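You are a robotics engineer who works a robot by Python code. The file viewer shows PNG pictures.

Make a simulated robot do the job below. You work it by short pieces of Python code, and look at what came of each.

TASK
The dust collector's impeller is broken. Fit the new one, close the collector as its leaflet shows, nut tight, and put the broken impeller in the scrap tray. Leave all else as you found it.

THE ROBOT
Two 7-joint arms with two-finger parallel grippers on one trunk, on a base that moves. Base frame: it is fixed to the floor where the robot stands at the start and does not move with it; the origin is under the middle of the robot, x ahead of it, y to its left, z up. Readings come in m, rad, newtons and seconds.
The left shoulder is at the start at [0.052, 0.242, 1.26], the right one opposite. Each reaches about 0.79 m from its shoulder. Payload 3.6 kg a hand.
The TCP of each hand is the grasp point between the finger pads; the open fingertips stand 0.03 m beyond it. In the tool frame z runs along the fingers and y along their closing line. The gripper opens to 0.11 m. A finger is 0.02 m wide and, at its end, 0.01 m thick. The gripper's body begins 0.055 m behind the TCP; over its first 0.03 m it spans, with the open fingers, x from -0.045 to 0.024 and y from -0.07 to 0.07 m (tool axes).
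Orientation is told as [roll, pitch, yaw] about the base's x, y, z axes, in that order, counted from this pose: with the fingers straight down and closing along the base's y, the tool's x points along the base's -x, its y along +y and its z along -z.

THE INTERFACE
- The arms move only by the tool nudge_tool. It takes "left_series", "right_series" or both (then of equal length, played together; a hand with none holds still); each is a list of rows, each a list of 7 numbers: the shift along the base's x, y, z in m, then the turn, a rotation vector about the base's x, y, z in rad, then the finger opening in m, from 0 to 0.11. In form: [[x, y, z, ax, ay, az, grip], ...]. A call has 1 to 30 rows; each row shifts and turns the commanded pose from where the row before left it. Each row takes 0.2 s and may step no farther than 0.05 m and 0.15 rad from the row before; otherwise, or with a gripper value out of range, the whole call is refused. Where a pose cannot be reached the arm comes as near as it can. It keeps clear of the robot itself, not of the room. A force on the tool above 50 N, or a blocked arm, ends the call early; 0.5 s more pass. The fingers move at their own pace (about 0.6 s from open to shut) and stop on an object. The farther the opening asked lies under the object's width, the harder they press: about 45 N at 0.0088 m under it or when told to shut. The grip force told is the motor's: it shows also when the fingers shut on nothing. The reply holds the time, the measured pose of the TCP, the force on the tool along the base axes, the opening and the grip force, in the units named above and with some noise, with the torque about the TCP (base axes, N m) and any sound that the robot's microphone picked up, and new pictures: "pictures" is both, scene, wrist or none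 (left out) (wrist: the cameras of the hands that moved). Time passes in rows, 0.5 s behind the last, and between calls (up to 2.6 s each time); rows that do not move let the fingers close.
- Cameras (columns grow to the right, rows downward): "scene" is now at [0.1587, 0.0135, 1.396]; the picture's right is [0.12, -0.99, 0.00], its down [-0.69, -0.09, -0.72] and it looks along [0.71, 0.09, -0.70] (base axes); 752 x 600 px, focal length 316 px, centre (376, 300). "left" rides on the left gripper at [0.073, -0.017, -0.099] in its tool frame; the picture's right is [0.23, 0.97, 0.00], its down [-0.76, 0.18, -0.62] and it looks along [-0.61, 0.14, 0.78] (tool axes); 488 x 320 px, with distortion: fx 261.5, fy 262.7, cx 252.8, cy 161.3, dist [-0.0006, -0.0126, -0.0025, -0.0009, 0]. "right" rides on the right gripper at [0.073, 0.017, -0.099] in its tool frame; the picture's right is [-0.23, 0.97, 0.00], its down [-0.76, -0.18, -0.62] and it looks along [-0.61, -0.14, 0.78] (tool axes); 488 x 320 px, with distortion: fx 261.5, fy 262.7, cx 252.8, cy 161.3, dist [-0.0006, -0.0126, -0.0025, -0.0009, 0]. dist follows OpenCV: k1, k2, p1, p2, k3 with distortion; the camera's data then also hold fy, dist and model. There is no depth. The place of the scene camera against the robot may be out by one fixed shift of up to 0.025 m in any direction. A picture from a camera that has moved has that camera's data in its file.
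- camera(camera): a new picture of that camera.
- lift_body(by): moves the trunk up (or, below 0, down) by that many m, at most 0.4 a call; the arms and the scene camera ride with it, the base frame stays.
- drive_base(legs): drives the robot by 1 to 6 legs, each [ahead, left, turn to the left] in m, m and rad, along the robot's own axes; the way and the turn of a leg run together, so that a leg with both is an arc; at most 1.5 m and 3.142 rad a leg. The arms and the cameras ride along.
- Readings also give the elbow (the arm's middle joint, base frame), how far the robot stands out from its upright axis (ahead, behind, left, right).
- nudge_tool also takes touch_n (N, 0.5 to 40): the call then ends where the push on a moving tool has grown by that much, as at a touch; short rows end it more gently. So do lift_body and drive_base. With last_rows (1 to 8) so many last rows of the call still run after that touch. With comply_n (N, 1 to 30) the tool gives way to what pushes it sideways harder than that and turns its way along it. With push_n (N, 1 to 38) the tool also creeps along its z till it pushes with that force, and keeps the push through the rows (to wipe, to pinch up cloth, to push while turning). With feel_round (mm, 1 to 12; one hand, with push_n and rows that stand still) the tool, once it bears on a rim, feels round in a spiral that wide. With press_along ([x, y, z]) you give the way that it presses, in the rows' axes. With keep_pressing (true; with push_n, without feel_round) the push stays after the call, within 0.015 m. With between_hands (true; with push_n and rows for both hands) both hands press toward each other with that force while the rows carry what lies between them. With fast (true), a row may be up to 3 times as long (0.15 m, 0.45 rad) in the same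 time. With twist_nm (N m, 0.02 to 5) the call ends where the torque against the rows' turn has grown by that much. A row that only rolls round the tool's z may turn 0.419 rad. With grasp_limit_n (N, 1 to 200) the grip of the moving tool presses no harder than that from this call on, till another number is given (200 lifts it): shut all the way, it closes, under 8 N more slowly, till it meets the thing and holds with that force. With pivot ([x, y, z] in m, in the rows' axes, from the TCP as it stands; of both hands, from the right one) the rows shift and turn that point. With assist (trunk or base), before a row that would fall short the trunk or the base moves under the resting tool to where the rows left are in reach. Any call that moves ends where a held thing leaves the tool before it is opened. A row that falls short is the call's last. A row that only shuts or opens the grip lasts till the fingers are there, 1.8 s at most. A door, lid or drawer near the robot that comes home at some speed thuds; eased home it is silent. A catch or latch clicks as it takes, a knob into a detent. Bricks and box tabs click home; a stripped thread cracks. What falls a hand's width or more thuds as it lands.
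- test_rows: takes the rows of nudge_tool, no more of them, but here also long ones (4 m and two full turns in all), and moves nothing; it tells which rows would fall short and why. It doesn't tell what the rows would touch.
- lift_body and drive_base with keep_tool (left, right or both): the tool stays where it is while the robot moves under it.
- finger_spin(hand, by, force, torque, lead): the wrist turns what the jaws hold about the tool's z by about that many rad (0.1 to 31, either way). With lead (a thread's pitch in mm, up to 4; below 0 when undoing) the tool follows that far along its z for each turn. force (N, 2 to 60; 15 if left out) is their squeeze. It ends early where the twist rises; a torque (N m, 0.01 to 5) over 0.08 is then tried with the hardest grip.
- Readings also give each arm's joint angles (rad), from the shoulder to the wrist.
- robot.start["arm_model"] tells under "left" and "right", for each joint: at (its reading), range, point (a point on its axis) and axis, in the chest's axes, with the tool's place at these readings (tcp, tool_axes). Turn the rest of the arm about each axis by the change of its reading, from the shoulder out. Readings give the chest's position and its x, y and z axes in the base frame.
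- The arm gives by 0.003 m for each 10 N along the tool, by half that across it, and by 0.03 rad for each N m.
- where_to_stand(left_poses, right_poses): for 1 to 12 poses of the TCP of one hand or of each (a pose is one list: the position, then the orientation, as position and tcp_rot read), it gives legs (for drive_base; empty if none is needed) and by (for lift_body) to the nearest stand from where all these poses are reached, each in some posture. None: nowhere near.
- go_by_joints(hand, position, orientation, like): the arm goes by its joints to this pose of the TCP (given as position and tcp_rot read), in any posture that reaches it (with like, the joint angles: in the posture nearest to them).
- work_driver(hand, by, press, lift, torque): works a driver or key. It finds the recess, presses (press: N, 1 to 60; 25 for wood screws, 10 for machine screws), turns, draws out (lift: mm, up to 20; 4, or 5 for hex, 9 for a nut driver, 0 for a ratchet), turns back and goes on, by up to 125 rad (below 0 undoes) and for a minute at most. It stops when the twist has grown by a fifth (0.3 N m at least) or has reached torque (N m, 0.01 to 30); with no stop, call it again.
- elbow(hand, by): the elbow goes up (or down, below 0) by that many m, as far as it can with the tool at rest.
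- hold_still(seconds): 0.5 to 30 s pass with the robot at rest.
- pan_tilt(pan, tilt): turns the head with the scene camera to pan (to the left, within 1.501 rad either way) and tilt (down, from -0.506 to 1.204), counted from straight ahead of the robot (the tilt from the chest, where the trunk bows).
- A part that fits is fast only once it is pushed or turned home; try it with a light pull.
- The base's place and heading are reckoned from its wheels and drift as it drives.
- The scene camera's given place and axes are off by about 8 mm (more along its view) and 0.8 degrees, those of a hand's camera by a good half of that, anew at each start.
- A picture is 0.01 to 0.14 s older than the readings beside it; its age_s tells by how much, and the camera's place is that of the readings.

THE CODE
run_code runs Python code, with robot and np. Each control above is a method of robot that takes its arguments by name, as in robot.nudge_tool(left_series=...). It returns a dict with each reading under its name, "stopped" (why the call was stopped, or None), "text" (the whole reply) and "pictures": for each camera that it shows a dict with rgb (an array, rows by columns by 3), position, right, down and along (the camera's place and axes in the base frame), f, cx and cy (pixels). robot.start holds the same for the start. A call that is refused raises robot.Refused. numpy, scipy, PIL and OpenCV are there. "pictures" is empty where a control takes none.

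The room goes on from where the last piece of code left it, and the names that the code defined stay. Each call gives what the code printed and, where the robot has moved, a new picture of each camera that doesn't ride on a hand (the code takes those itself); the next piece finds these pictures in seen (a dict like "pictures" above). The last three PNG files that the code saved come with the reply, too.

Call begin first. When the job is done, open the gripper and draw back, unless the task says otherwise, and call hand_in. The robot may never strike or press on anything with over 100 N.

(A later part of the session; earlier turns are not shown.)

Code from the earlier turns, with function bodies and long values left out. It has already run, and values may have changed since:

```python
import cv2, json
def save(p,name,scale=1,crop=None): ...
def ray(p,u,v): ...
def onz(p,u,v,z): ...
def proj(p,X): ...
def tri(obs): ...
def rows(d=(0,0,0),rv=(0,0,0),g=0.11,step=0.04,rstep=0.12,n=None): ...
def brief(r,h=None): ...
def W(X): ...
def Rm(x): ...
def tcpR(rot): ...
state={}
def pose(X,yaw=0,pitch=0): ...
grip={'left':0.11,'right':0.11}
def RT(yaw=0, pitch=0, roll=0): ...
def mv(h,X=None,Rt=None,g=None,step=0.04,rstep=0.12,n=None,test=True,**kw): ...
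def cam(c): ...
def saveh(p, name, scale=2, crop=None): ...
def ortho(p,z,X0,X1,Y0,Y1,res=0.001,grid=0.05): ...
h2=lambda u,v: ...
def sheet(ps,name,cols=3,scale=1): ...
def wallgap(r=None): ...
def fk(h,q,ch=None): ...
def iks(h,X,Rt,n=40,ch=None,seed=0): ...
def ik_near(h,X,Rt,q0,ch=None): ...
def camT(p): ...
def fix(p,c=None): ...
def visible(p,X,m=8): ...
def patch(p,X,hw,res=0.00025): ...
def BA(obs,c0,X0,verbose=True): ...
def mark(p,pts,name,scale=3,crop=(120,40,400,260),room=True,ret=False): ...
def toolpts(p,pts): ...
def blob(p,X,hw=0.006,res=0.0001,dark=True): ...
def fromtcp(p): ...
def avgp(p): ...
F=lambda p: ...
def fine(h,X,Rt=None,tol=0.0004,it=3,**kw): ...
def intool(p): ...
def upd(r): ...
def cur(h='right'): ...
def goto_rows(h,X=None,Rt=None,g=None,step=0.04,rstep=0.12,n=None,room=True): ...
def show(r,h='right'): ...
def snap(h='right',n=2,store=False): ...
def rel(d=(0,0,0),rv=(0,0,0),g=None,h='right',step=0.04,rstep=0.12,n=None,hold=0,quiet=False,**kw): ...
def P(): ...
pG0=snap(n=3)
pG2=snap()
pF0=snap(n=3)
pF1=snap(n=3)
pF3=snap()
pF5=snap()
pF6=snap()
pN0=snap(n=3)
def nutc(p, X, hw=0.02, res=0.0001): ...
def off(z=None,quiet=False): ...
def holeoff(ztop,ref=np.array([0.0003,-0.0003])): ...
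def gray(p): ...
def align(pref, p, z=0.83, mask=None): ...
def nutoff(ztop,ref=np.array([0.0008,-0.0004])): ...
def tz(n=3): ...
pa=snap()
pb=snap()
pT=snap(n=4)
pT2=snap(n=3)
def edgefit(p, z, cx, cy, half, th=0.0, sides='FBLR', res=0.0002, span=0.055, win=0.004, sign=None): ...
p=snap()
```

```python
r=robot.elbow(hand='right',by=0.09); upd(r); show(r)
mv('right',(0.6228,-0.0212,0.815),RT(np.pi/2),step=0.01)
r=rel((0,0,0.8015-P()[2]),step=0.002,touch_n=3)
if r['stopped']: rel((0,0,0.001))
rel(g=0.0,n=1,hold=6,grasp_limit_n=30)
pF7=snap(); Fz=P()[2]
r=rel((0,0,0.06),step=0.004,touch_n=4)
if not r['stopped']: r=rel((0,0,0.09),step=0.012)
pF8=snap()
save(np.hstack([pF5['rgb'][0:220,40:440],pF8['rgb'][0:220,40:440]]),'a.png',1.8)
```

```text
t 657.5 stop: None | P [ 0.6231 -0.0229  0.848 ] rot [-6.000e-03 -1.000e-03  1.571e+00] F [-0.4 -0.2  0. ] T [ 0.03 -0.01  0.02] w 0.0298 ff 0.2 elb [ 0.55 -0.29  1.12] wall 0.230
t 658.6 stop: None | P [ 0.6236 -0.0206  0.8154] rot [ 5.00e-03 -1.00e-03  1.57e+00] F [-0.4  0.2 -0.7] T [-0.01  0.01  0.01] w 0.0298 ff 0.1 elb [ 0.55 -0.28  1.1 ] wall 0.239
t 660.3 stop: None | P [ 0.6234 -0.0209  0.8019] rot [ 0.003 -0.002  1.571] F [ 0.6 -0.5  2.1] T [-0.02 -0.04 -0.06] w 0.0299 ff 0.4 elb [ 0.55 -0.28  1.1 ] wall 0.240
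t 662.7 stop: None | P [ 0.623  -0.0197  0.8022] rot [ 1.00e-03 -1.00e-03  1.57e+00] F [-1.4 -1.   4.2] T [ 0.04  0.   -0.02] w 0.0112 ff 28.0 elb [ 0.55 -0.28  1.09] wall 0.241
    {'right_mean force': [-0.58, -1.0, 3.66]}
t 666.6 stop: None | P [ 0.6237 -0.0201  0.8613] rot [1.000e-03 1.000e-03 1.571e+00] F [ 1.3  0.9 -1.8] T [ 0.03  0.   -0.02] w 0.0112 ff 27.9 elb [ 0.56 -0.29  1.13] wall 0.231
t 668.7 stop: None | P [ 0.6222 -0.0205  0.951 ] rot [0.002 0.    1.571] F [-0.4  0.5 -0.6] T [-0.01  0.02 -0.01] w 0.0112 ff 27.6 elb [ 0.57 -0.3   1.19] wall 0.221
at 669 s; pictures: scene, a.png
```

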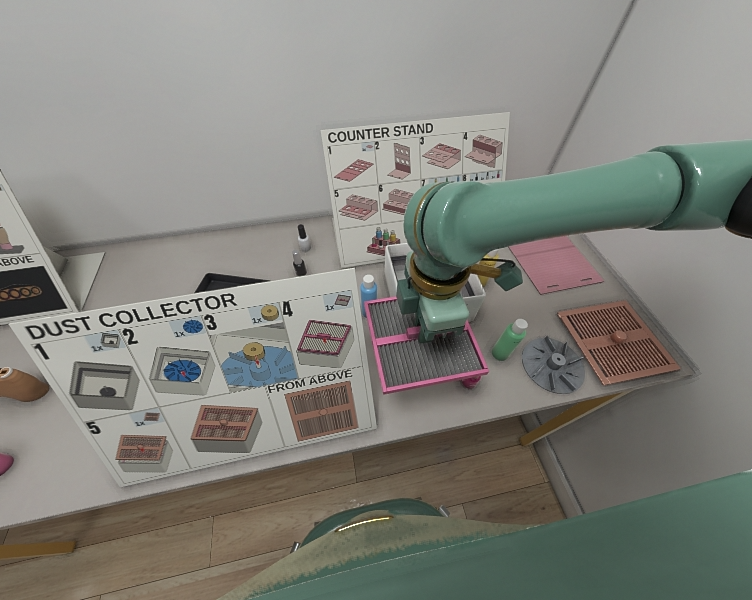

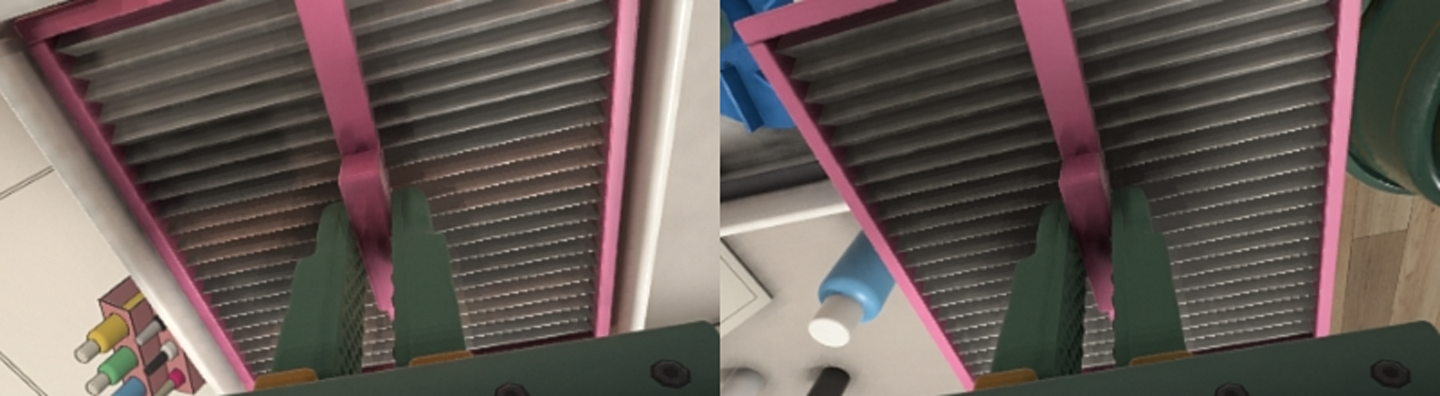

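```python
mv('right',(0.66,-0.07,0.955),step=0.02)
mv('right',(0.8001,-0.1026,0.955),RT(np.pi/2-0.022),step=0.025)
mv('right',(0.8001,-0.1026,0.905),RT(np.pi/2-0.022),step=0.008,touch_n=3)
p=snap(n=3); show(state); save(p,'a.png',2)
print(edgefit(p,0.8545,0.8,-0.1022,0.085,-0.022))
save(ortho(p,0.8545,0.70,0.90-1e-9,-0.2,0.0-1e-9,0.00025,0.02),'b.png')
```

```text
t 670.4 stop: None | P [ 0.6598 -0.0709  0.9552] rot [0.00e+00 1.00e-03 1.57e+00] F [-1.  -0.1 -1.3] T [-0.04  0.01  0.01] w 0.0112 ff 28.1 elb [ 0.55 -0.33  1.19] wall 0.189
t 672.1 stop: None | P [ 0.8    -0.1016  0.9552] rot [-1.000e-03  1.000e-03  1.545e+00] F [-0.3  0.4 -0.4] T [-0.01 -0.03 -0.03] w 0.0112 ff 27.7 elb [ 0.58 -0.29  1.18] wall 0.235
t 674.5 stop: None | P [ 0.8003 -0.1018  0.9047] rot [-1.000e-03  3.000e-03  1.545e+00] F [-0.1  0.1 -1.3] T [-0.01 -0.01 -0.03] w 0.0112 ff 28.2 elb [ 0.58 -0.28  1.16] wall 0.243
t 675.2 stop: None | P [ 0.8008 -0.1027  0.9053] rot [-0.002  0.002  1.544] F [ 0.9 -0.2 -0.5] T [-0.02 -0.01 -0.01] w 0.0112 ff 28.0 elb [ 0.58 -0.28  1.16] wall 0.243
    {'right_mean force': [0.11, -0.13, -0.48]}
{'F': (-1.27, -0.0287, 1), 'B': (-0.67, -0.0322, 9)}
at 675 s; pictures: scene, a.png, b.png
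```

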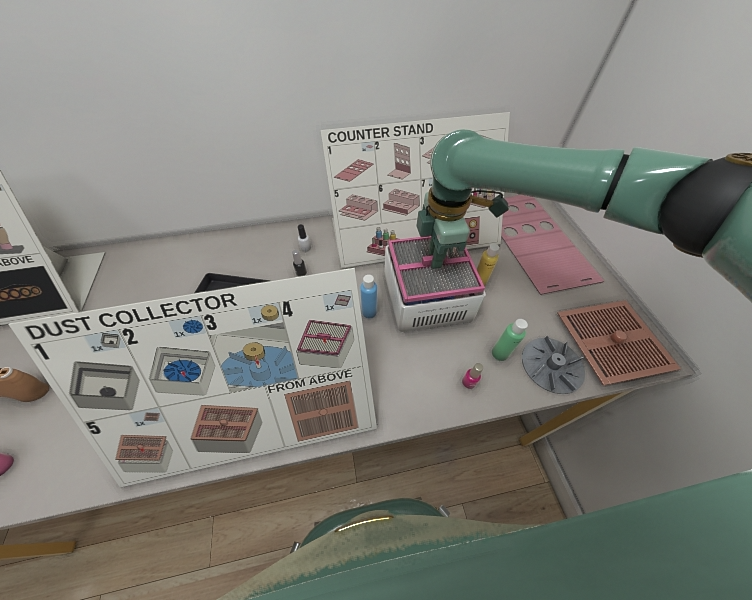

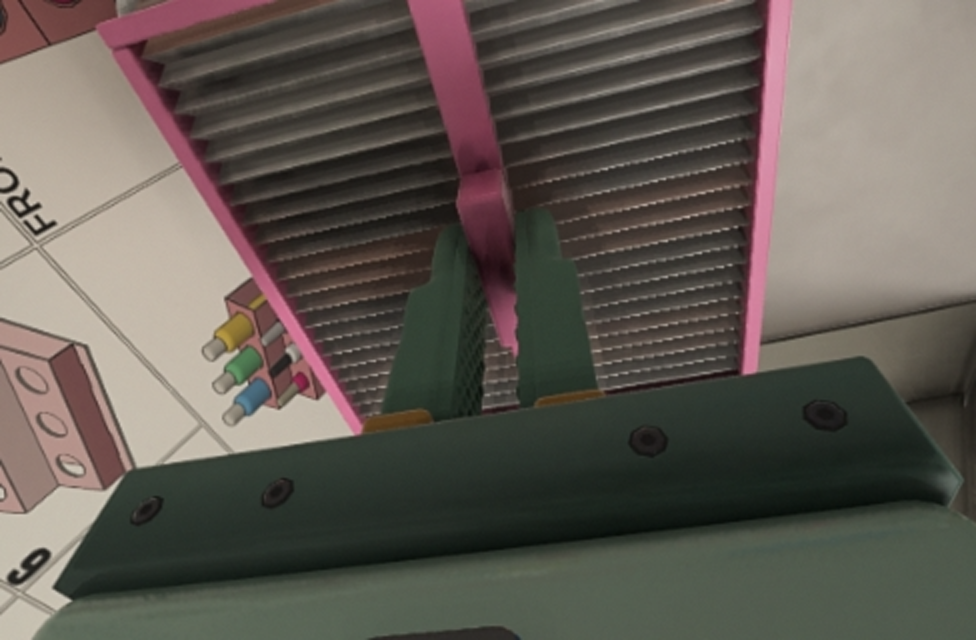

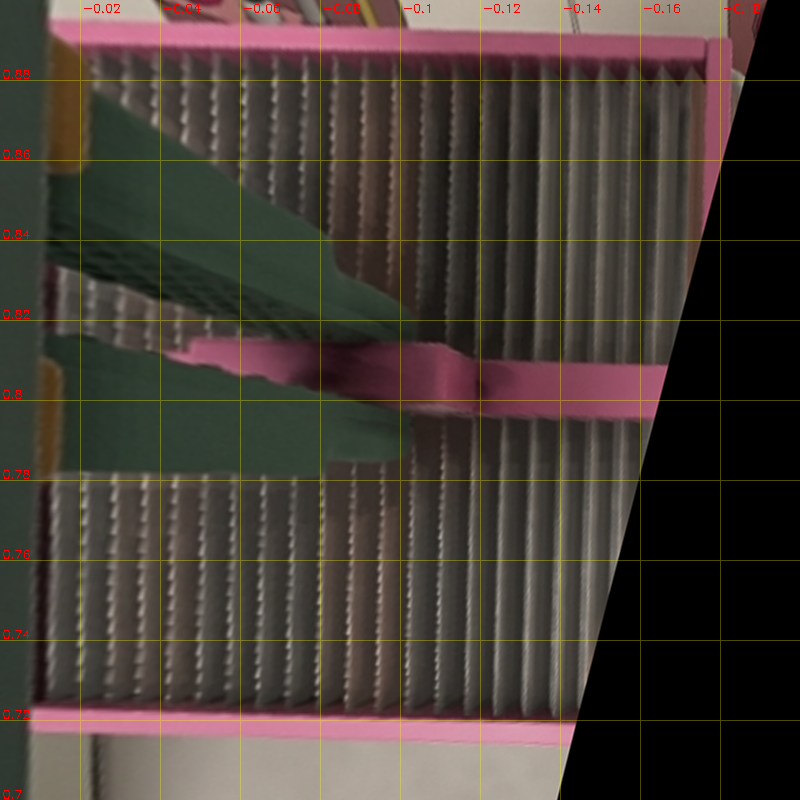

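```python
rel(rv=(0,0,0.004))
r=rel((0,0,-0.045),step=0.002,touch_n=2.5)
p=snap(n=4); show(state); save(np.vstack([pF3['rgb'][:220],p['rgb'][:220]]),'a.png',2)
```

```text
t 675.9 stop: None | P [ 0.8005 -0.102   0.9051] rot [ 0.008 -0.     1.554] F [ 0.   0.  -0.6] T [-0.03 -0.02  0.02] w 0.0112 ff 27.7 elb [ 0.58 -0.28  1.16] wall 0.244
t 680.9 stop: stopped in row 23 (right hand): the force on the tool changed by as much as was asked; the commanded pose now lies on the row's line, as far along as the tool got | P [ 0.8001 -0.1029  0.8644] rot [ 4.000e-03 -1.000e-03  1.551e+00] F [-0.4  0.4 -0.3] T [-0.03 -0.    0.04] w 0.0112 ff 27.7 elb [ 0.58 -0.27  1.14] wall 0.254
    {'stopped in row 23 (right hand)': "the force on the tool changed by as much as was asked; the commanded pose now lies on the row's line, as far along as the tool got"}
t 681.9 stop: None | P [ 0.8005 -0.1036  0.8643] rot [5.000e-03 1.000e-03 1.552e+00] F [-1.1 -0.5 -0.9] T [-0.03  0.02  0.01] w 0.0112 ff 27.6 elb [ 0.58 -0.27  1.14] wall 0.254
    {'right_mean force': [-0.18, 0.11, -0.7]}
at 682 s; pictures: scene, a.png
```

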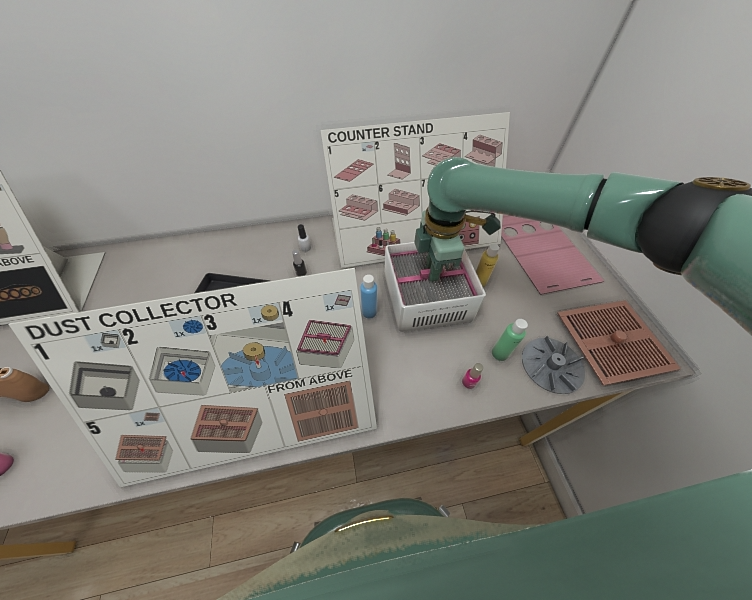

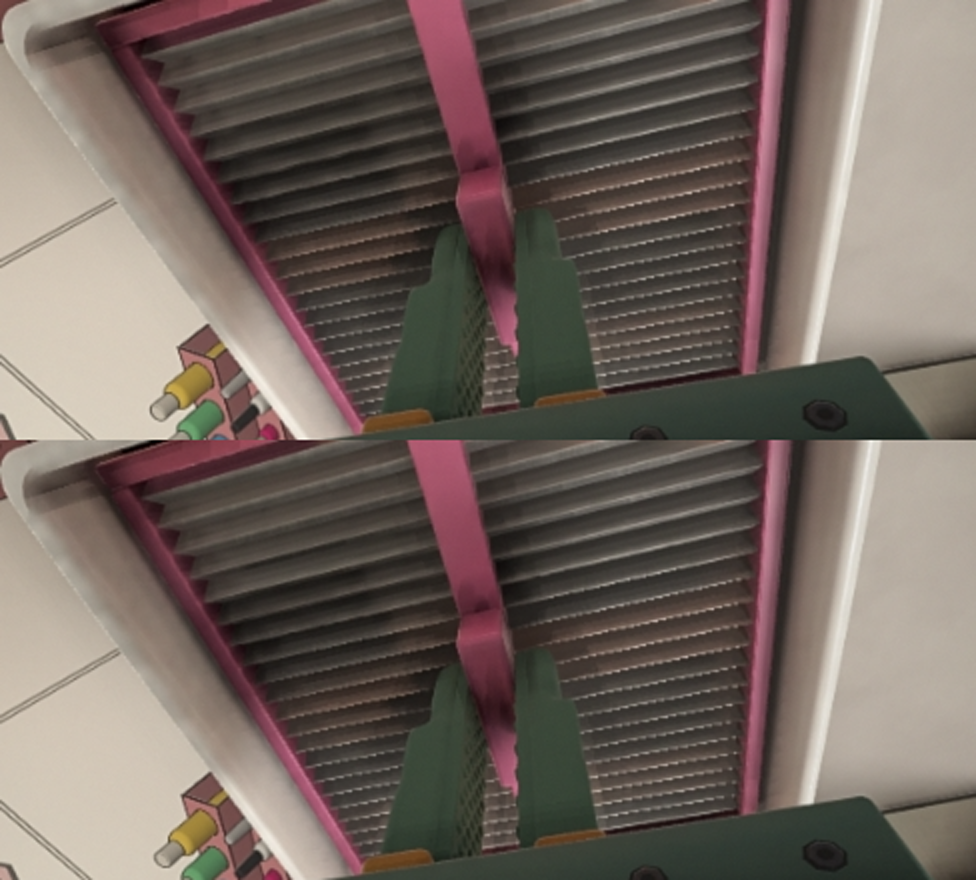

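```python
rel((0,0,-0.001),hold=2)
rel(g=0.03,n=1,hold=3)
rel((0,0,0.09),step=0.02)
mv('right',(0.74,-0.105,0.97),RT(0),g=0.11,rstep=0.14); pF9=snap(n=3)
mv('right',(0.63,-0.42,0.96),RT(0),g=0.04,step=0.035)
mv('right',(0.6125,-0.458,0.85),RT(0),step=0.025); pG5=snap(n=3)
save(np.hstack([ortho(q,0.831,0.70,0.90-1e-9,-0.2,0.0-1e-9,0.00035,0.02) for q in (pF0,pF9)]),'b.png')
save(np.hstack([ortho(pG5,0.7695,0.52,0.72-1e-9,-0.56,-0.36-1e-9,0.00025,0.02)[:800],cv2.resize(ortho(pG5,0.7885,0.5925,0.6325-1e-9,-0.478,-0.438-1e-9,0.0001,0.005),(800,800))[:,150:650]]),'a.png')
```

```text
t 682.5 stop: None | P [ 0.8001 -0.1027  0.8642] rot [1.000e-03 1.000e-03 1.554e+00] F [-0.5  0.   2. ] T [ 0.14 -0.03  0.09] w 0.0112 ff 27.8 elb [ 0.58 -0.27  1.14] wall 0.254
    {'right_mean force': [0.37, -0.28, 1.7]}
t 683.7 stop: None | P [ 0.8003 -0.1024  0.8649] rot [-2.000e-03 -1.000e-03  1.555e+00] F [-1.2 -0.4  2.9] T [-0.   -0.01  0.01] w 0.03 ff 0.0 elb [ 0.57 -0.27  1.13] wall 0.253
    {'right_mean force': [-0.97, -0.39, 3.51]}
t 685.3 stop: None | P [ 0.8014 -0.1031  0.9529] rot [ 1.000e-03 -1.000e-03  1.551e+00] F [-0.4 -0.7 -0.1] T [ 0.    0.01 -0.02] w 0.03 ff 0.0 elb [ 0.58 -0.29  1.18] wall 0.234
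t 688.1 stop: None | P [ 0.7399 -0.1053  0.9693] rot [ 0.003  0.002 -0.001] F [0.2 0.4 0.6] T [-0.   -0.02  0.  ] w 0.1099 ff 0.0 elb [ 0.56 -0.32  1.22] wall 0.193
t 691.3 stop: None | P [ 0.6297 -0.4199  0.9603] rot [ 0.001 -0.006  0.005] F [ 0.4 -0.2 -0.7] T [ 0.02 -0.03  0.01] w 0.0405 ff 0.2 elb [ 0.35 -0.44  1.23] wall 0.081
t 692.6 stop: None | P [ 0.6108 -0.4597  0.8493] rot [-0.003  0.002 -0.001] F [0.2 0.4 0. ] T [ 0.01 -0.01  0.01] w 0.0405 ff 0.0 elb [ 0.37 -0.43  1.21] wall 0.071
at 693 s; pictures: scene, b.png, a.png
```

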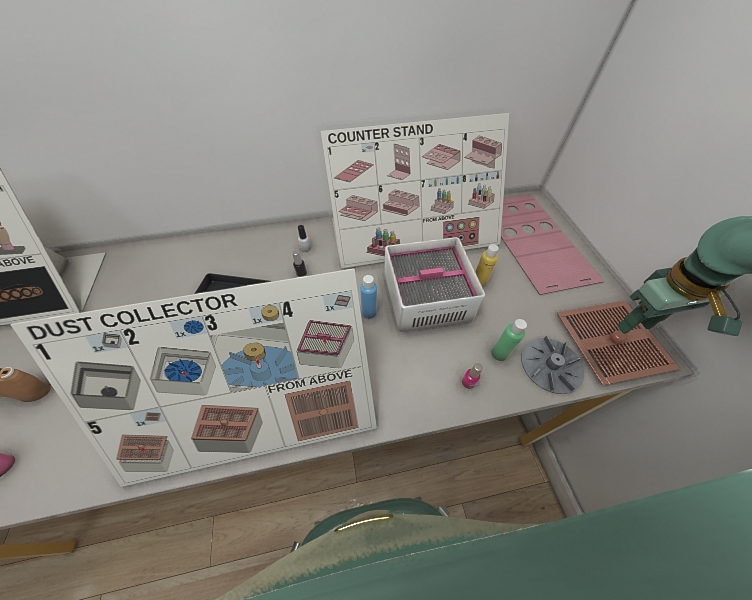

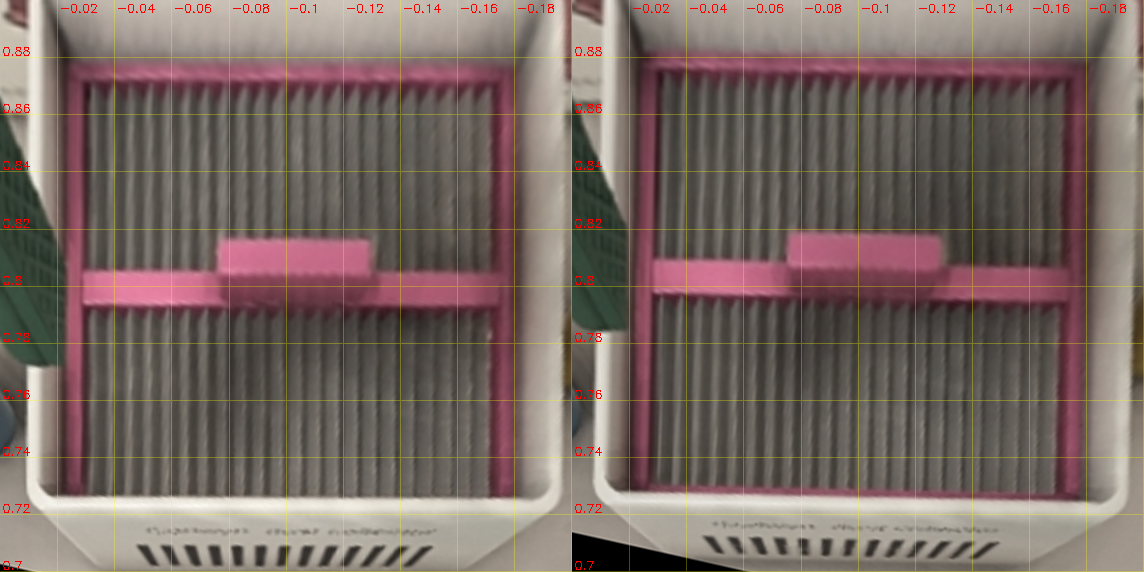

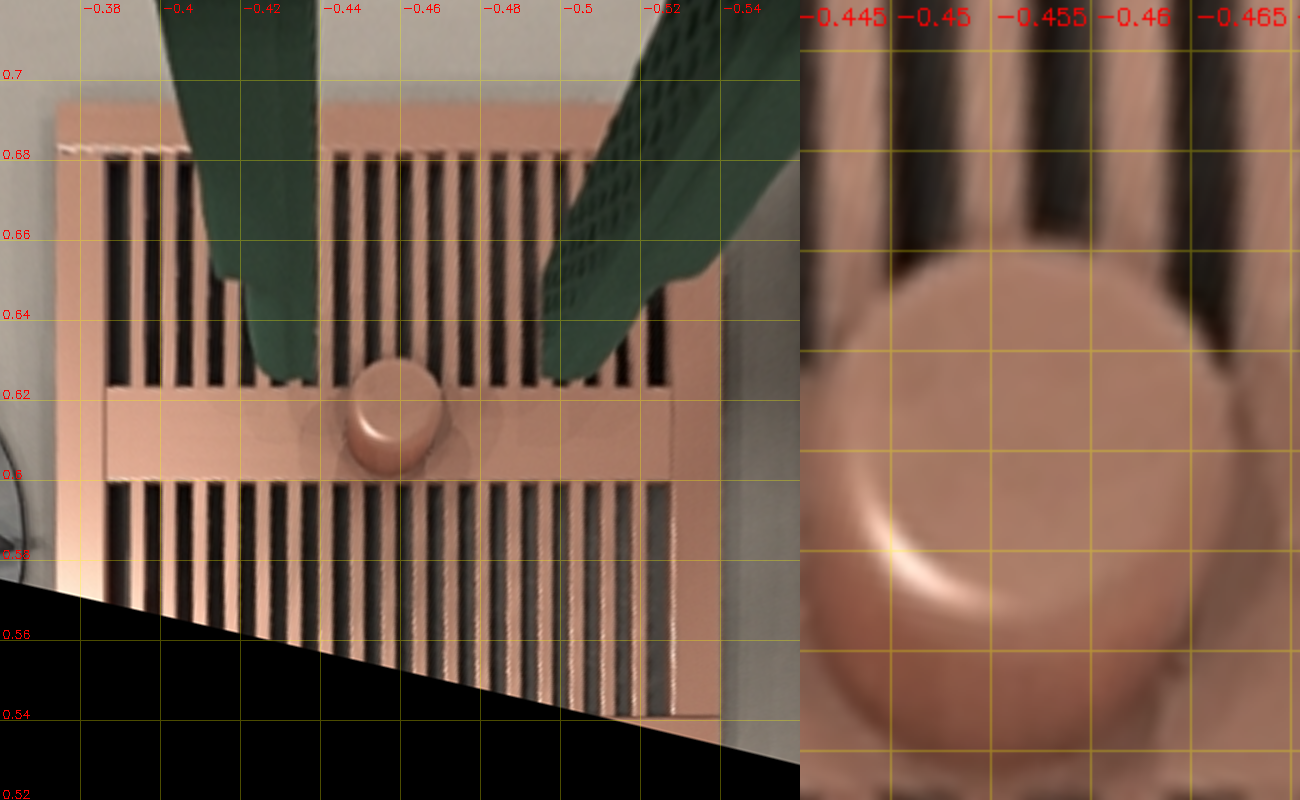

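```python
save(ortho(pG5,0.765,0.52,0.72-1e-9,-0.56,-0.36-1e-9,0.00025,0.02)[:800],'b.png')
mv('right',(0.6138,-0.4578,0.815),RT(0),g=0.034,step=0.012)
r=rel((0,0,0.794-P()[2]),step=0.002,touch_n=3)
if r['stopped']: rel((0,0,0.001))
p=snap(); save(ortho(intool(p),0.785-P()[2],-0.02,0.02-1e-9,-0.02,0.02-1e-9,0.0001,0.005),'a.png',1.5); show(state)
```

```text
t 694.3 stop: None | P [ 0.6138 -0.4566  0.8131] rot [-0.002  0.    -0.001] F [-0.2  0.   0.3] T [0. 0. 0.] w 0.0341 ff 0.0 elb [ 0.4  -0.43  1.19] wall 0.073
t 697.0 stop: stopped in row 10 (right hand): the force on the tool changed by as much as was asked; the commanded pose now lies on the row's line, as far along as the tool got | P [ 0.6139 -0.4569  0.7972] rot [-0.003  0.001 -0.   ] F [-0.8 -0.2  1.9] T [ 0.05  0.01 -0.01] w 0.0341 ff 0.0 elb [ 0.4  -0.43  1.18] wall 0.073
    {'stopped in row 10 (right hand)': "the force on the tool changed by as much as was asked; the commanded pose now lies on the row's line, as far along as the tool got"}
t 697.5 stop: None | P [ 0.6145 -0.4568  0.7983] rot [-0.004  0.001  0.002] F [ 0.4 -0.4  0. ] T [-0.01  0.   -0.01] w 0.0341 ff 0.1 elb [ 0.4  -0.43  1.18] wall 0.073
t 698.0 stop: None | P [ 0.6148 -0.4567  0.7983] rot [-0.004 -0.001  0.001] F [ 0.1 -0.7 -0.9] T [0.   0.   0.02] w 0.0341 ff 0.0 elb [ 0.4  -0.43  1.18] wall 0.073
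    {'right_mean force': [0.04, 0.11, 0.1]}
at 698 s; pictures: scene, b.png, a.png
```

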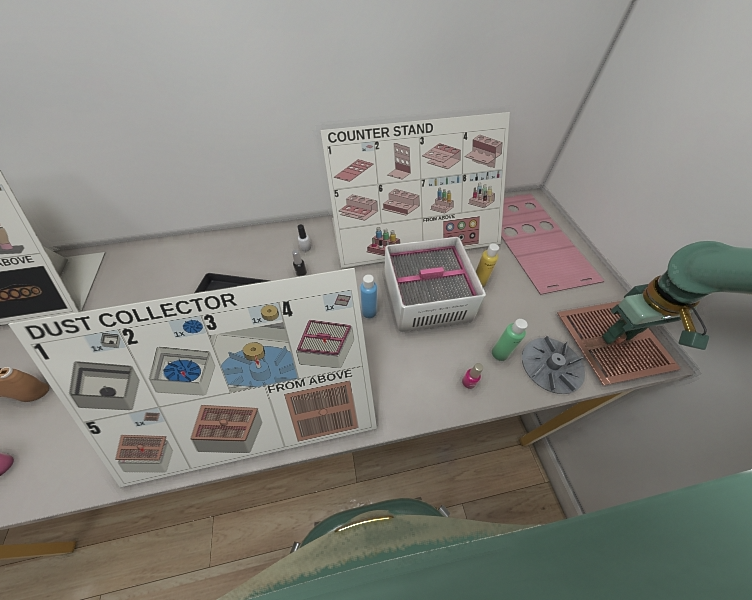

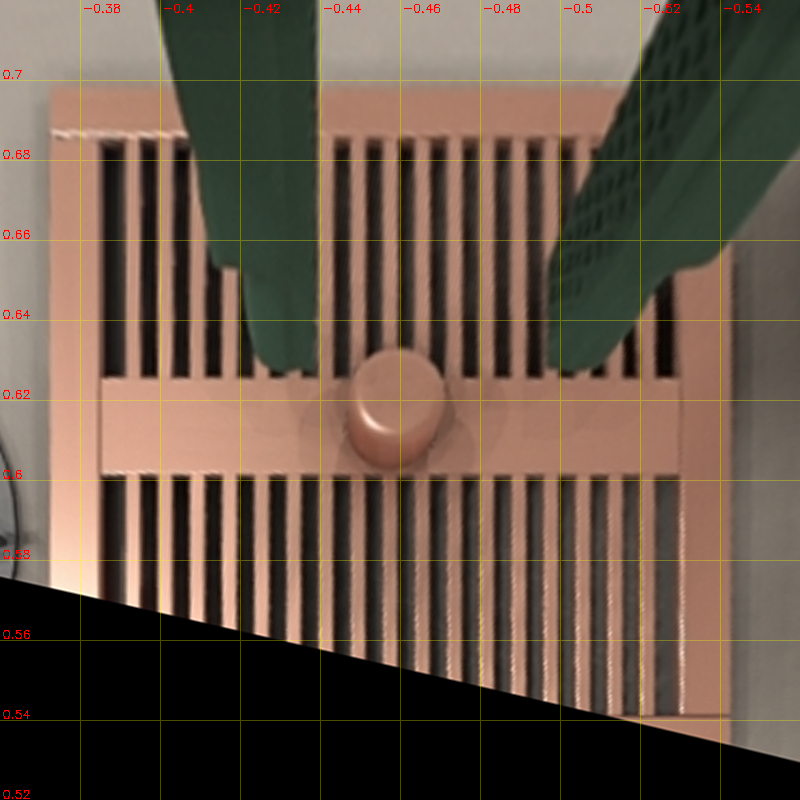

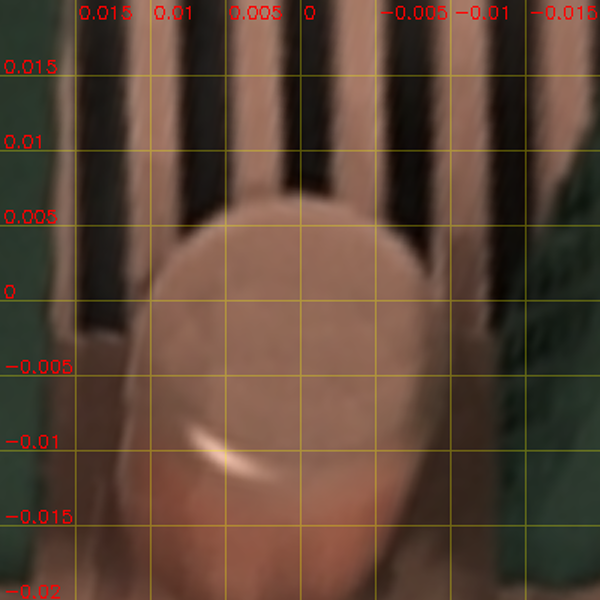

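```python
rel((-0.0018,0.0004,0))
rel(g=0.0,n=1,hold=6,grasp_limit_n=30)
pa=snap(); Gz=P()[2]
rel((0,0,0.004),step=0.001,hold=3); pb=snap()
rel((0,0,0.012),step=0.003,hold=8); pc=snap()
rel((0,0,-0.008),step=0.008); rel((0,0,0.012),step=0.012,hold=8); pd=snap()
save(np.hstack([q['rgb'][60:200,190:310] for q in (pa,pb,pc,pd)]),'a.png',3)
save(ortho(intool(pd),0.766-Gz,-0.1,0.1-1e-9,-0.1,0.1-1e-9,0.00025,0.01),'b.png')
```

```text
t 698.5 stop: None | P [ 0.613  -0.4565  0.798 ] rot [-0.004 -0.001  0.   ] F [-0.3  1.   0.8] T [0.02 0.01 0.  ] w 0.0341 ff 0.1 elb [ 0.4  -0.43  1.19] wall 0.074
t 700.7 stop: None | P [ 0.6128 -0.4571  0.7977] rot [-0.003  0.003  0.001] F [-0.2 -1.1  0.6] T [-0.13  0.01 -0.1 ] w 0.0211 ff 26.6 elb [ 0.4  -0.43  1.19] wall 0.073
    {'right_mean force': [-0.36, -0.08, 0.96]}
t 702.7 stop: None | P [ 0.6139 -0.4562  0.8018] rot [-0.001 -0.     0.001] F [-1.  -0.5 -1.2] T [ 0.02  0.01 -0.02] w 0.0211 ff 26.4 elb [ 0.4  -0.43  1.19] wall 0.073
    {'right_mean force': [-0.46, 0.51, -1.68]}
t 705.7 stop: None | P [ 0.613  -0.4566  0.8141] rot [-0.002  0.     0.002] F [ 0.7 -0.4 -1.5] T [0.01 0.02 0.01] w 0.0211 ff 26.3 elb [ 0.4  -0.43  1.2 ] wall 0.073
    {'right_mean force': [0.03, -0.15, -1.93]}
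t 706.8 stop: None | P [ 0.6131 -0.4573  0.8057] rot [-0.001  0.001  0.002] F [-0.9 -0.1 -0.9] T [0.01 0.04 0.02] w 0.0211 ff 26.7 elb [ 0.4  -0.43  1.19] wall 0.073
t 708.7 stop: None | P [ 0.6125 -0.4573  0.8181] rot [-0.002  0.002  0.001] F [ 1.   1.1 -1.5] T [-0.02  0.02 -0.03] w 0.0211 ff 26.0 elb [ 0.39 -0.43  1.2 ] wall 0.073
    {'right_mean force': [0.31, -0.15, -1.55]}
at 709 s; pictures: scene, a.png, b.png
```

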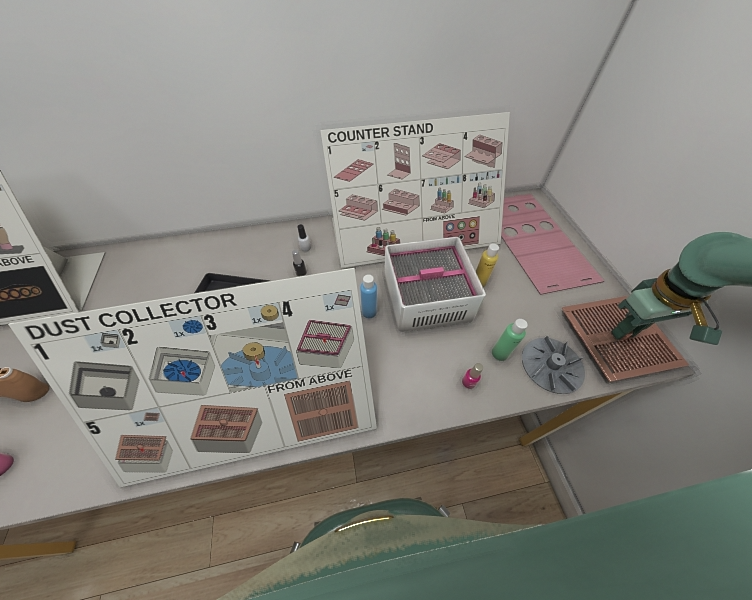

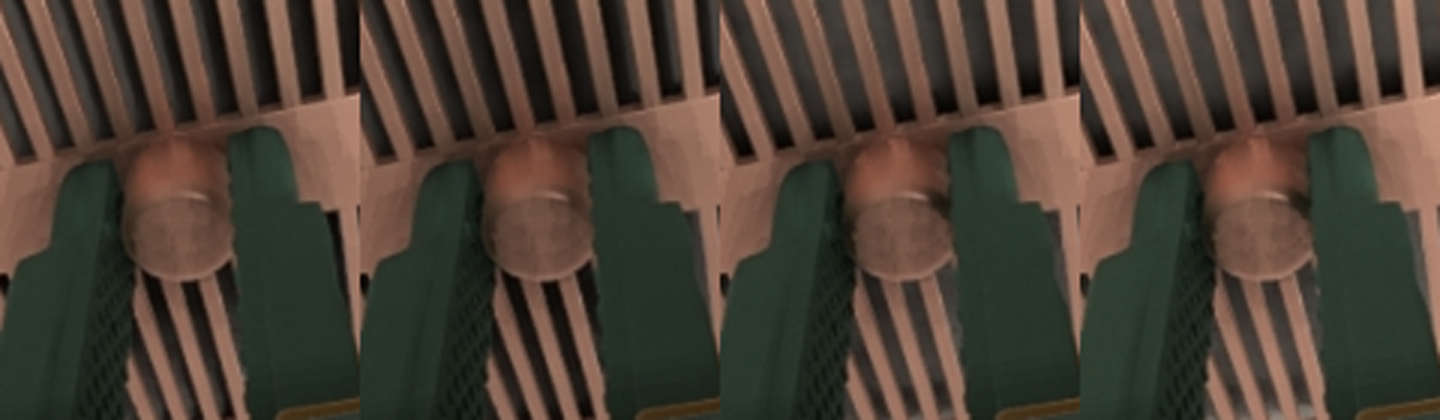

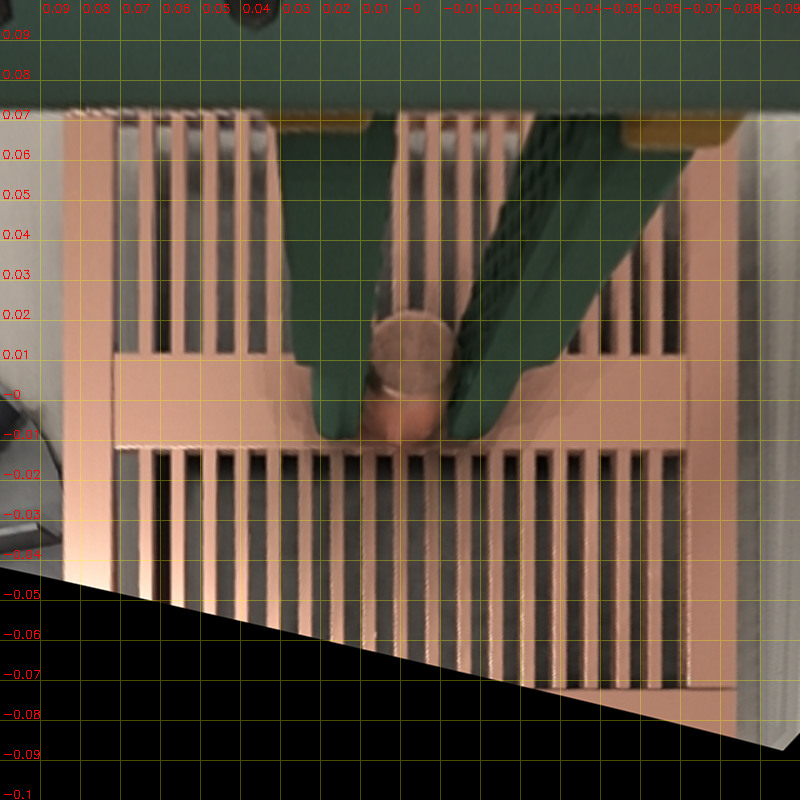

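```python
rel((0,0,0.125),step=0.012)
pe=snap()
mv('right',(0.72,-0.30,0.945),step=0.015)
pf=snap()
mv('right',(0.8,-0.1022,0.945),RT(-0.019),step=0.015)
mv('right',(0.7998,-0.1022,0.915),RT(-0.019),step=0.006,touch_n=3)
pg=snap(n=3); show(state)
save(np.hstack([q['rgb'][60:200,190:310] for q in (pd,pe,pf,pg)]),'a.png',3)
save(pg,'b.png',2)
```

```text
t 712.0 stop: None | P [ 0.6132 -0.457   0.9448] rot [-0.003  0.     0.002] F [-0.1  0.1 -1.2] T [ 0.03 -0.01  0.04] w 0.0211 ff 26.7 elb [ 0.34 -0.44  1.23] wall 0.071
t 715.6 stop: None | P [ 0.7213 -0.2977  0.9463] rot [0.    0.001 0.002] F [-0.7  0.2 -1.1] T [0.01 0.03 0.01] w 0.0211 ff 26.5 elb [ 0.47 -0.4   1.22] wall 0.116
t 719.6 stop: None | P [ 0.7994 -0.1037  0.9448] rot [-0.002  0.002 -0.024] F [ 0.4  0.4 -1.8] T [0.   0.01 0.01] w 0.0211 ff 26.4 elb [ 0.58 -0.28  1.21] wall 0.231
t 721.4 stop: None | P [ 0.799  -0.1011  0.9132] rot [-0.     0.003 -0.024] F [ 0.5  0.3 -2. ] T [0.03 0.   0.03] w 0.0211 ff 26.0 elb [ 0.59 -0.28  1.19] wall 0.238
t 722.0 stop: None | P [ 0.799  -0.1014  0.913 ] rot [-0.002  0.003 -0.023] F [ 0.3  0.2 -2.9] T [ 0.03  0.03 -0.02] w 0.0211 ff 26.1 elb [ 0.58 -0.28  1.19] wall 0.238
    {'right_mean force': [-0.03, 0.19, -1.67]}
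at 722 s; pictures: scene, a.png, b.png
```

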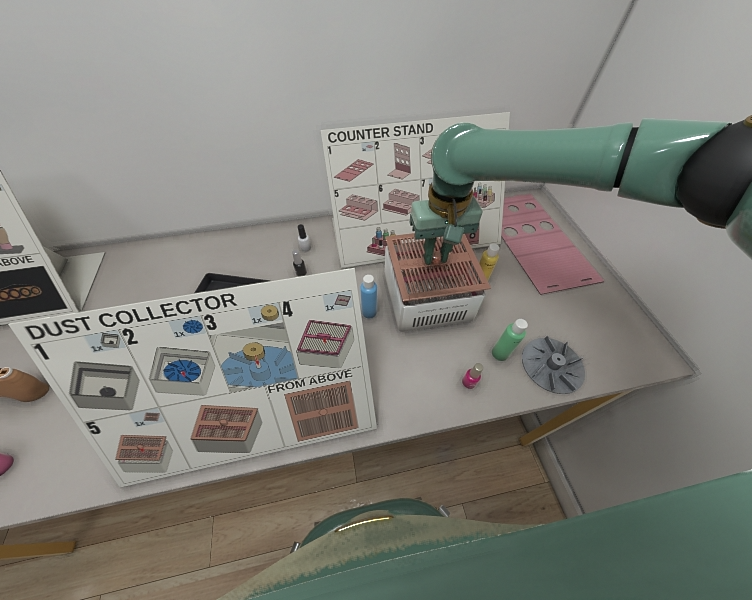

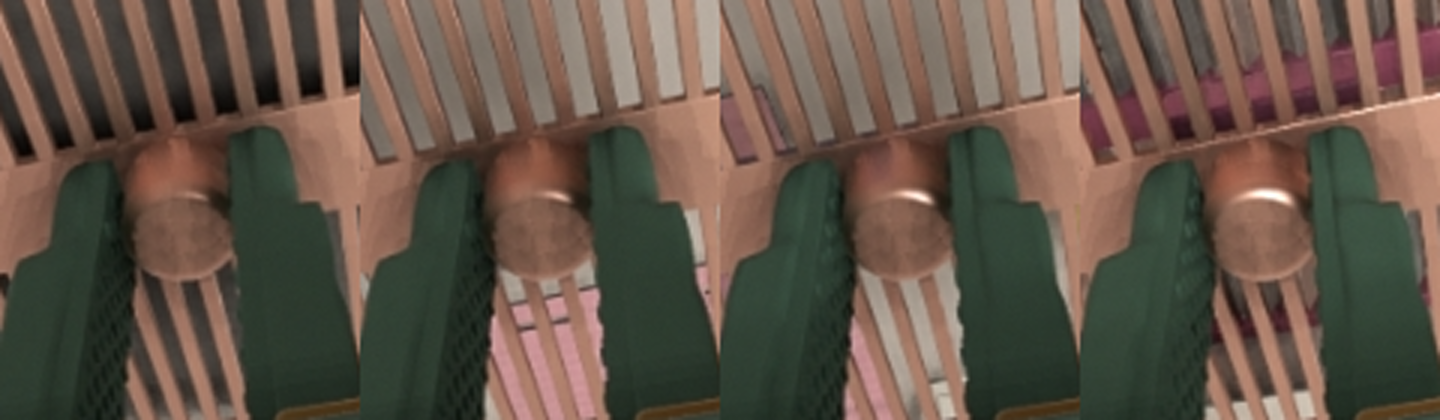

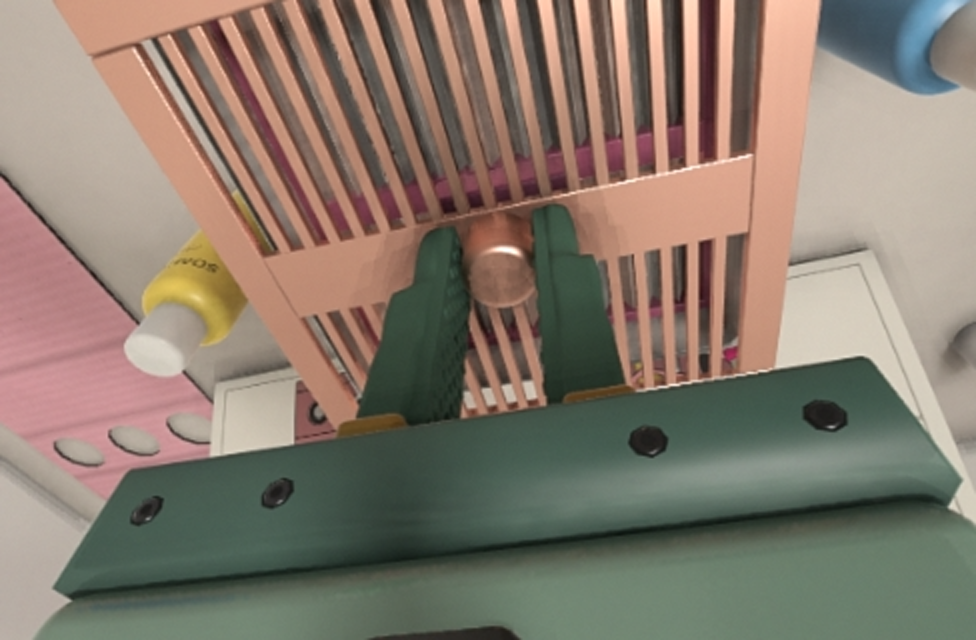

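```python
rel((0.0008,-0.0008,-0.006),rv=(0,-0.002,0.004),step=0.003,touch_n=3)
r=rel((0,0,-0.02),step=0.001,touch_n=4)
p=snap(n=4); show(state)
save(np.vstack([pG2['rgb'][:220],p['rgb'][:220]]),'a.png',2)
S=cam('scene'); save(S,'b.png',6,(370,220,510,340))
```

```text
t 723.1 stop: None | P [ 0.8007 -0.1031  0.9075] rot [-0.001  0.004 -0.014] F [ 0.1 -0.3 -2.2] T [-0.02  0.01  0.03] w 0.0211 ff 26.4 elb [ 0.58 -0.27  1.19] wall 0.240
t 727.5 stop: stopped in row 19 (right hand): the force on the tool changed by as much as was asked; the commanded pose now lies on the row's line, as far along as the tool got | P [ 0.8008 -0.1036  0.8914] rot [-0.002  0.004 -0.015] F [-0.5 -0.2 -1.5] T [-0.09  0.05 -0.01] w 0.0211 ff 27.1 elb [ 0.59 -0.27  1.18] wall 0.244
    {'stopped in row 19 (right hand)': "the force on the tool changed by as much as was asked; the commanded pose now lies on the row's line, as far along as the tool got"}
t 728.4 stop: None | P [ 0.8004 -0.1033  0.8916] rot [ 0.     0.004 -0.016] F [-0.   0.8 -1.9] T [ 0.03  0.07 -0.06] w 0.0211 ff 26.1 elb [ 0.59 -0.27  1.17] wall 0.243
    {'right_mean force': [0.04, 1.23, -1.14]}
at 728 s; pictures: scene, a.png, b.png
```

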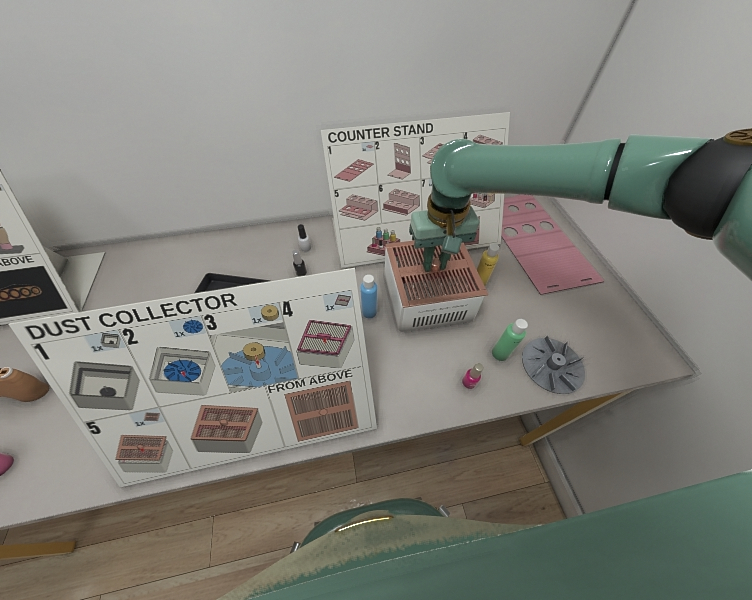

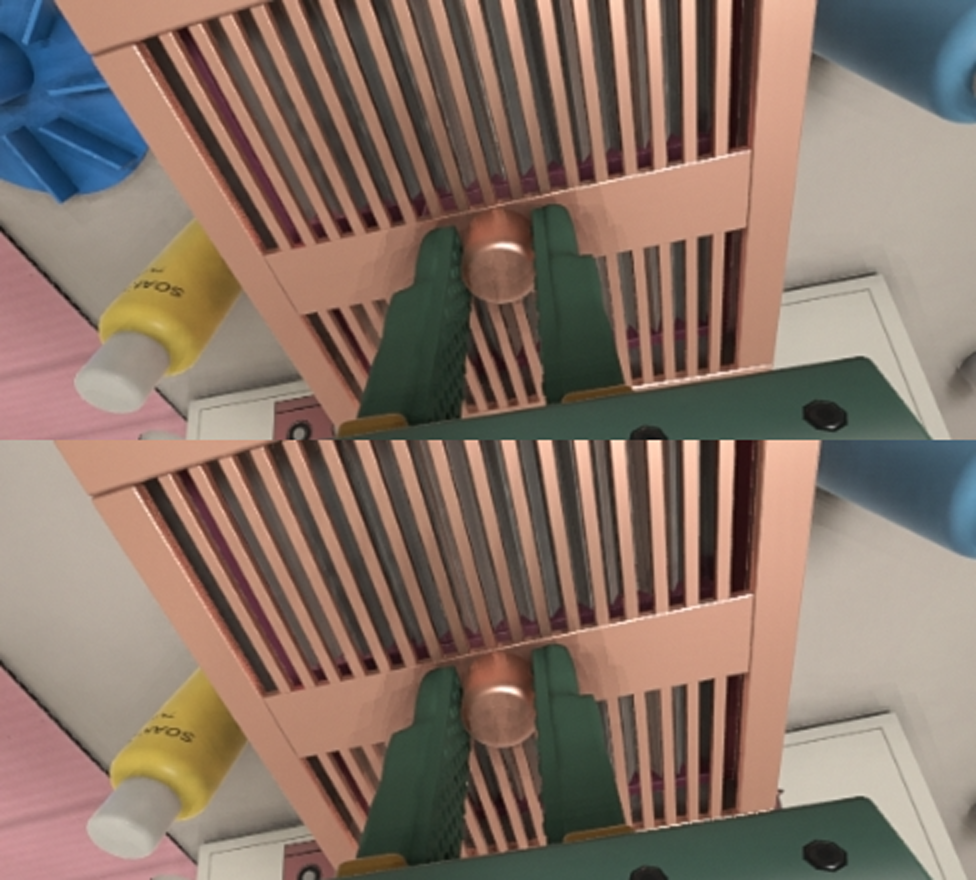

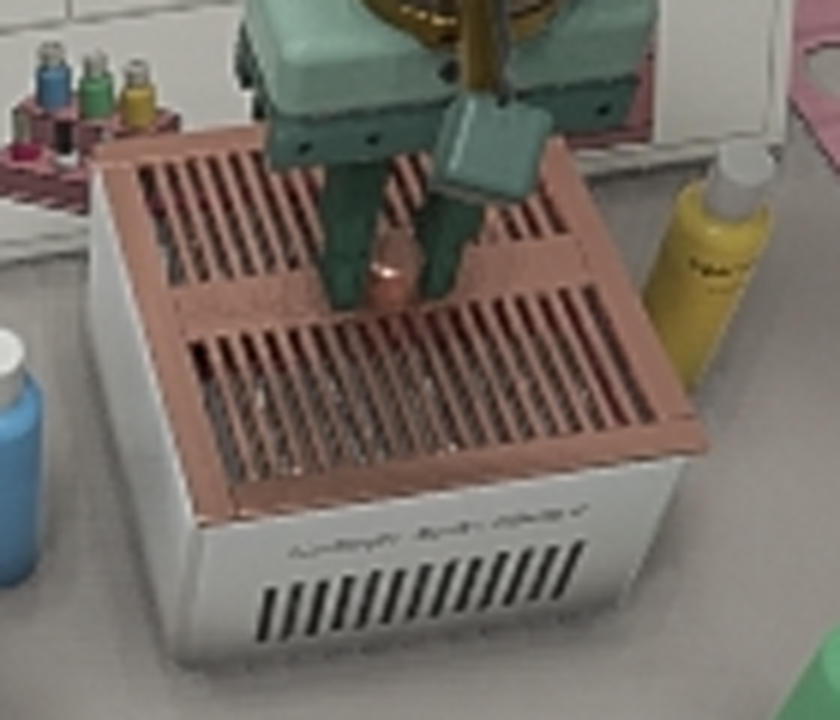

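```python
rel((-0.0003,0.001,0),rv=(0,-0.003,-0.005),hold=4)
r=robot.nudge_tool(right_series=rows(g=0.0,n=8),push_n=8); upd(r); show(r); print(r['text'][-200:])
r=rel((0,0,0.002),hold=4)
rel(g=0.04,n=1,hold=3)
rel((0,0,0.06),step=0.02)
mv('right',(0.742,-0.105,0.99),RT(0),g=0.11); pG6=snap(n=4)
save(np.hstack([ortho(q,0.8585,0.69,0.91-1e-9,-0.21,0.01-1e-9,0.0003,0.02) for q in (pG0,pG6)]),'a.png')
S=cam('scene'); save(S,'b.png',6,(370,220,510,340))
```

```text
t 729.5 stop: None | P [ 0.7997 -0.1016  0.891 ] rot [-0.002 -0.003 -0.013] F [ 0.7  0.2 -2.1] T [ 0.03  0.01 -0.01] w 0.0211 ff 26.4 elb [ 0.58 -0.27  1.18] wall 0.242
    {'right_mean force': [0.12, -0.16, -1.7]}
t 731.3 stop: None | P [ 0.8    -0.1018  0.8907] rot [-0.002 -0.006 -0.016] F [-0.4 -1.5  7.7] T [0.02 0.01 0.  ] w 0.0211 ff 27.0 elb [ 0.59 -0.27  1.17] wall 0.242
    {'right_mean force': [0.18, -1.44, 6.07]}
ds out: [0.6, 0.298, 0.646, 0.455]
chest position: [0.258, 0.1702, 1.2391]
chest axes: [[0.9692, 0.2231, -0.1039], [-0.2243, 0.9745, -0.0001], [0.1012, 0.0234, 0.9946]]
head pan, tilt: [-0.201, 0.951]
t 732.4 stop: None | P [ 0.8013 -0.1032  0.8925] rot [-0.002 -0.005 -0.017] F [0.4 2.1 2. ] T [-0.   -0.02  0.02] w 0.0211 ff 26.2 elb [ 0.59 -0.27  1.17] wall 0.243
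    {'right_mean force': [-0.15, 0.72, 2.58]}
t 734.0 stop: None | P [ 0.8008 -0.1023  0.8923] rot [-0.001 -0.005 -0.014] F [-0.4 -0.5  0. ] T [-0.01  0.01  0.02] w 0.04 ff 0.1 elb [ 0.59 -0.27  1.17] wall 0.243
    {'right_mean force': [-0.01, -0.06, -0.32]}
t 735.2 stop: None | P [ 0.8004 -0.1043  0.9507] rot [-0.002 -0.005 -0.016] F [ 0.4 -0.2  0.7] T [-0.02  0.01 -0.01] w 0.04 ff 0.1 elb [ 0.59 -0.29  1.21] wall 0.230
t 736.1 stop: None | P [ 0.7401 -0.1031  0.9898] rot [ 0.003 -0.001 -0.005] F [ 0.5 -0.3 -0.7] T [ 0.02 -0.   -0.01] w 0.1099 ff 0.0 elb [ 0.56 -0.32  1.23] wall 0.193
at 737 s; pictures: scene, a.png, b.png
```

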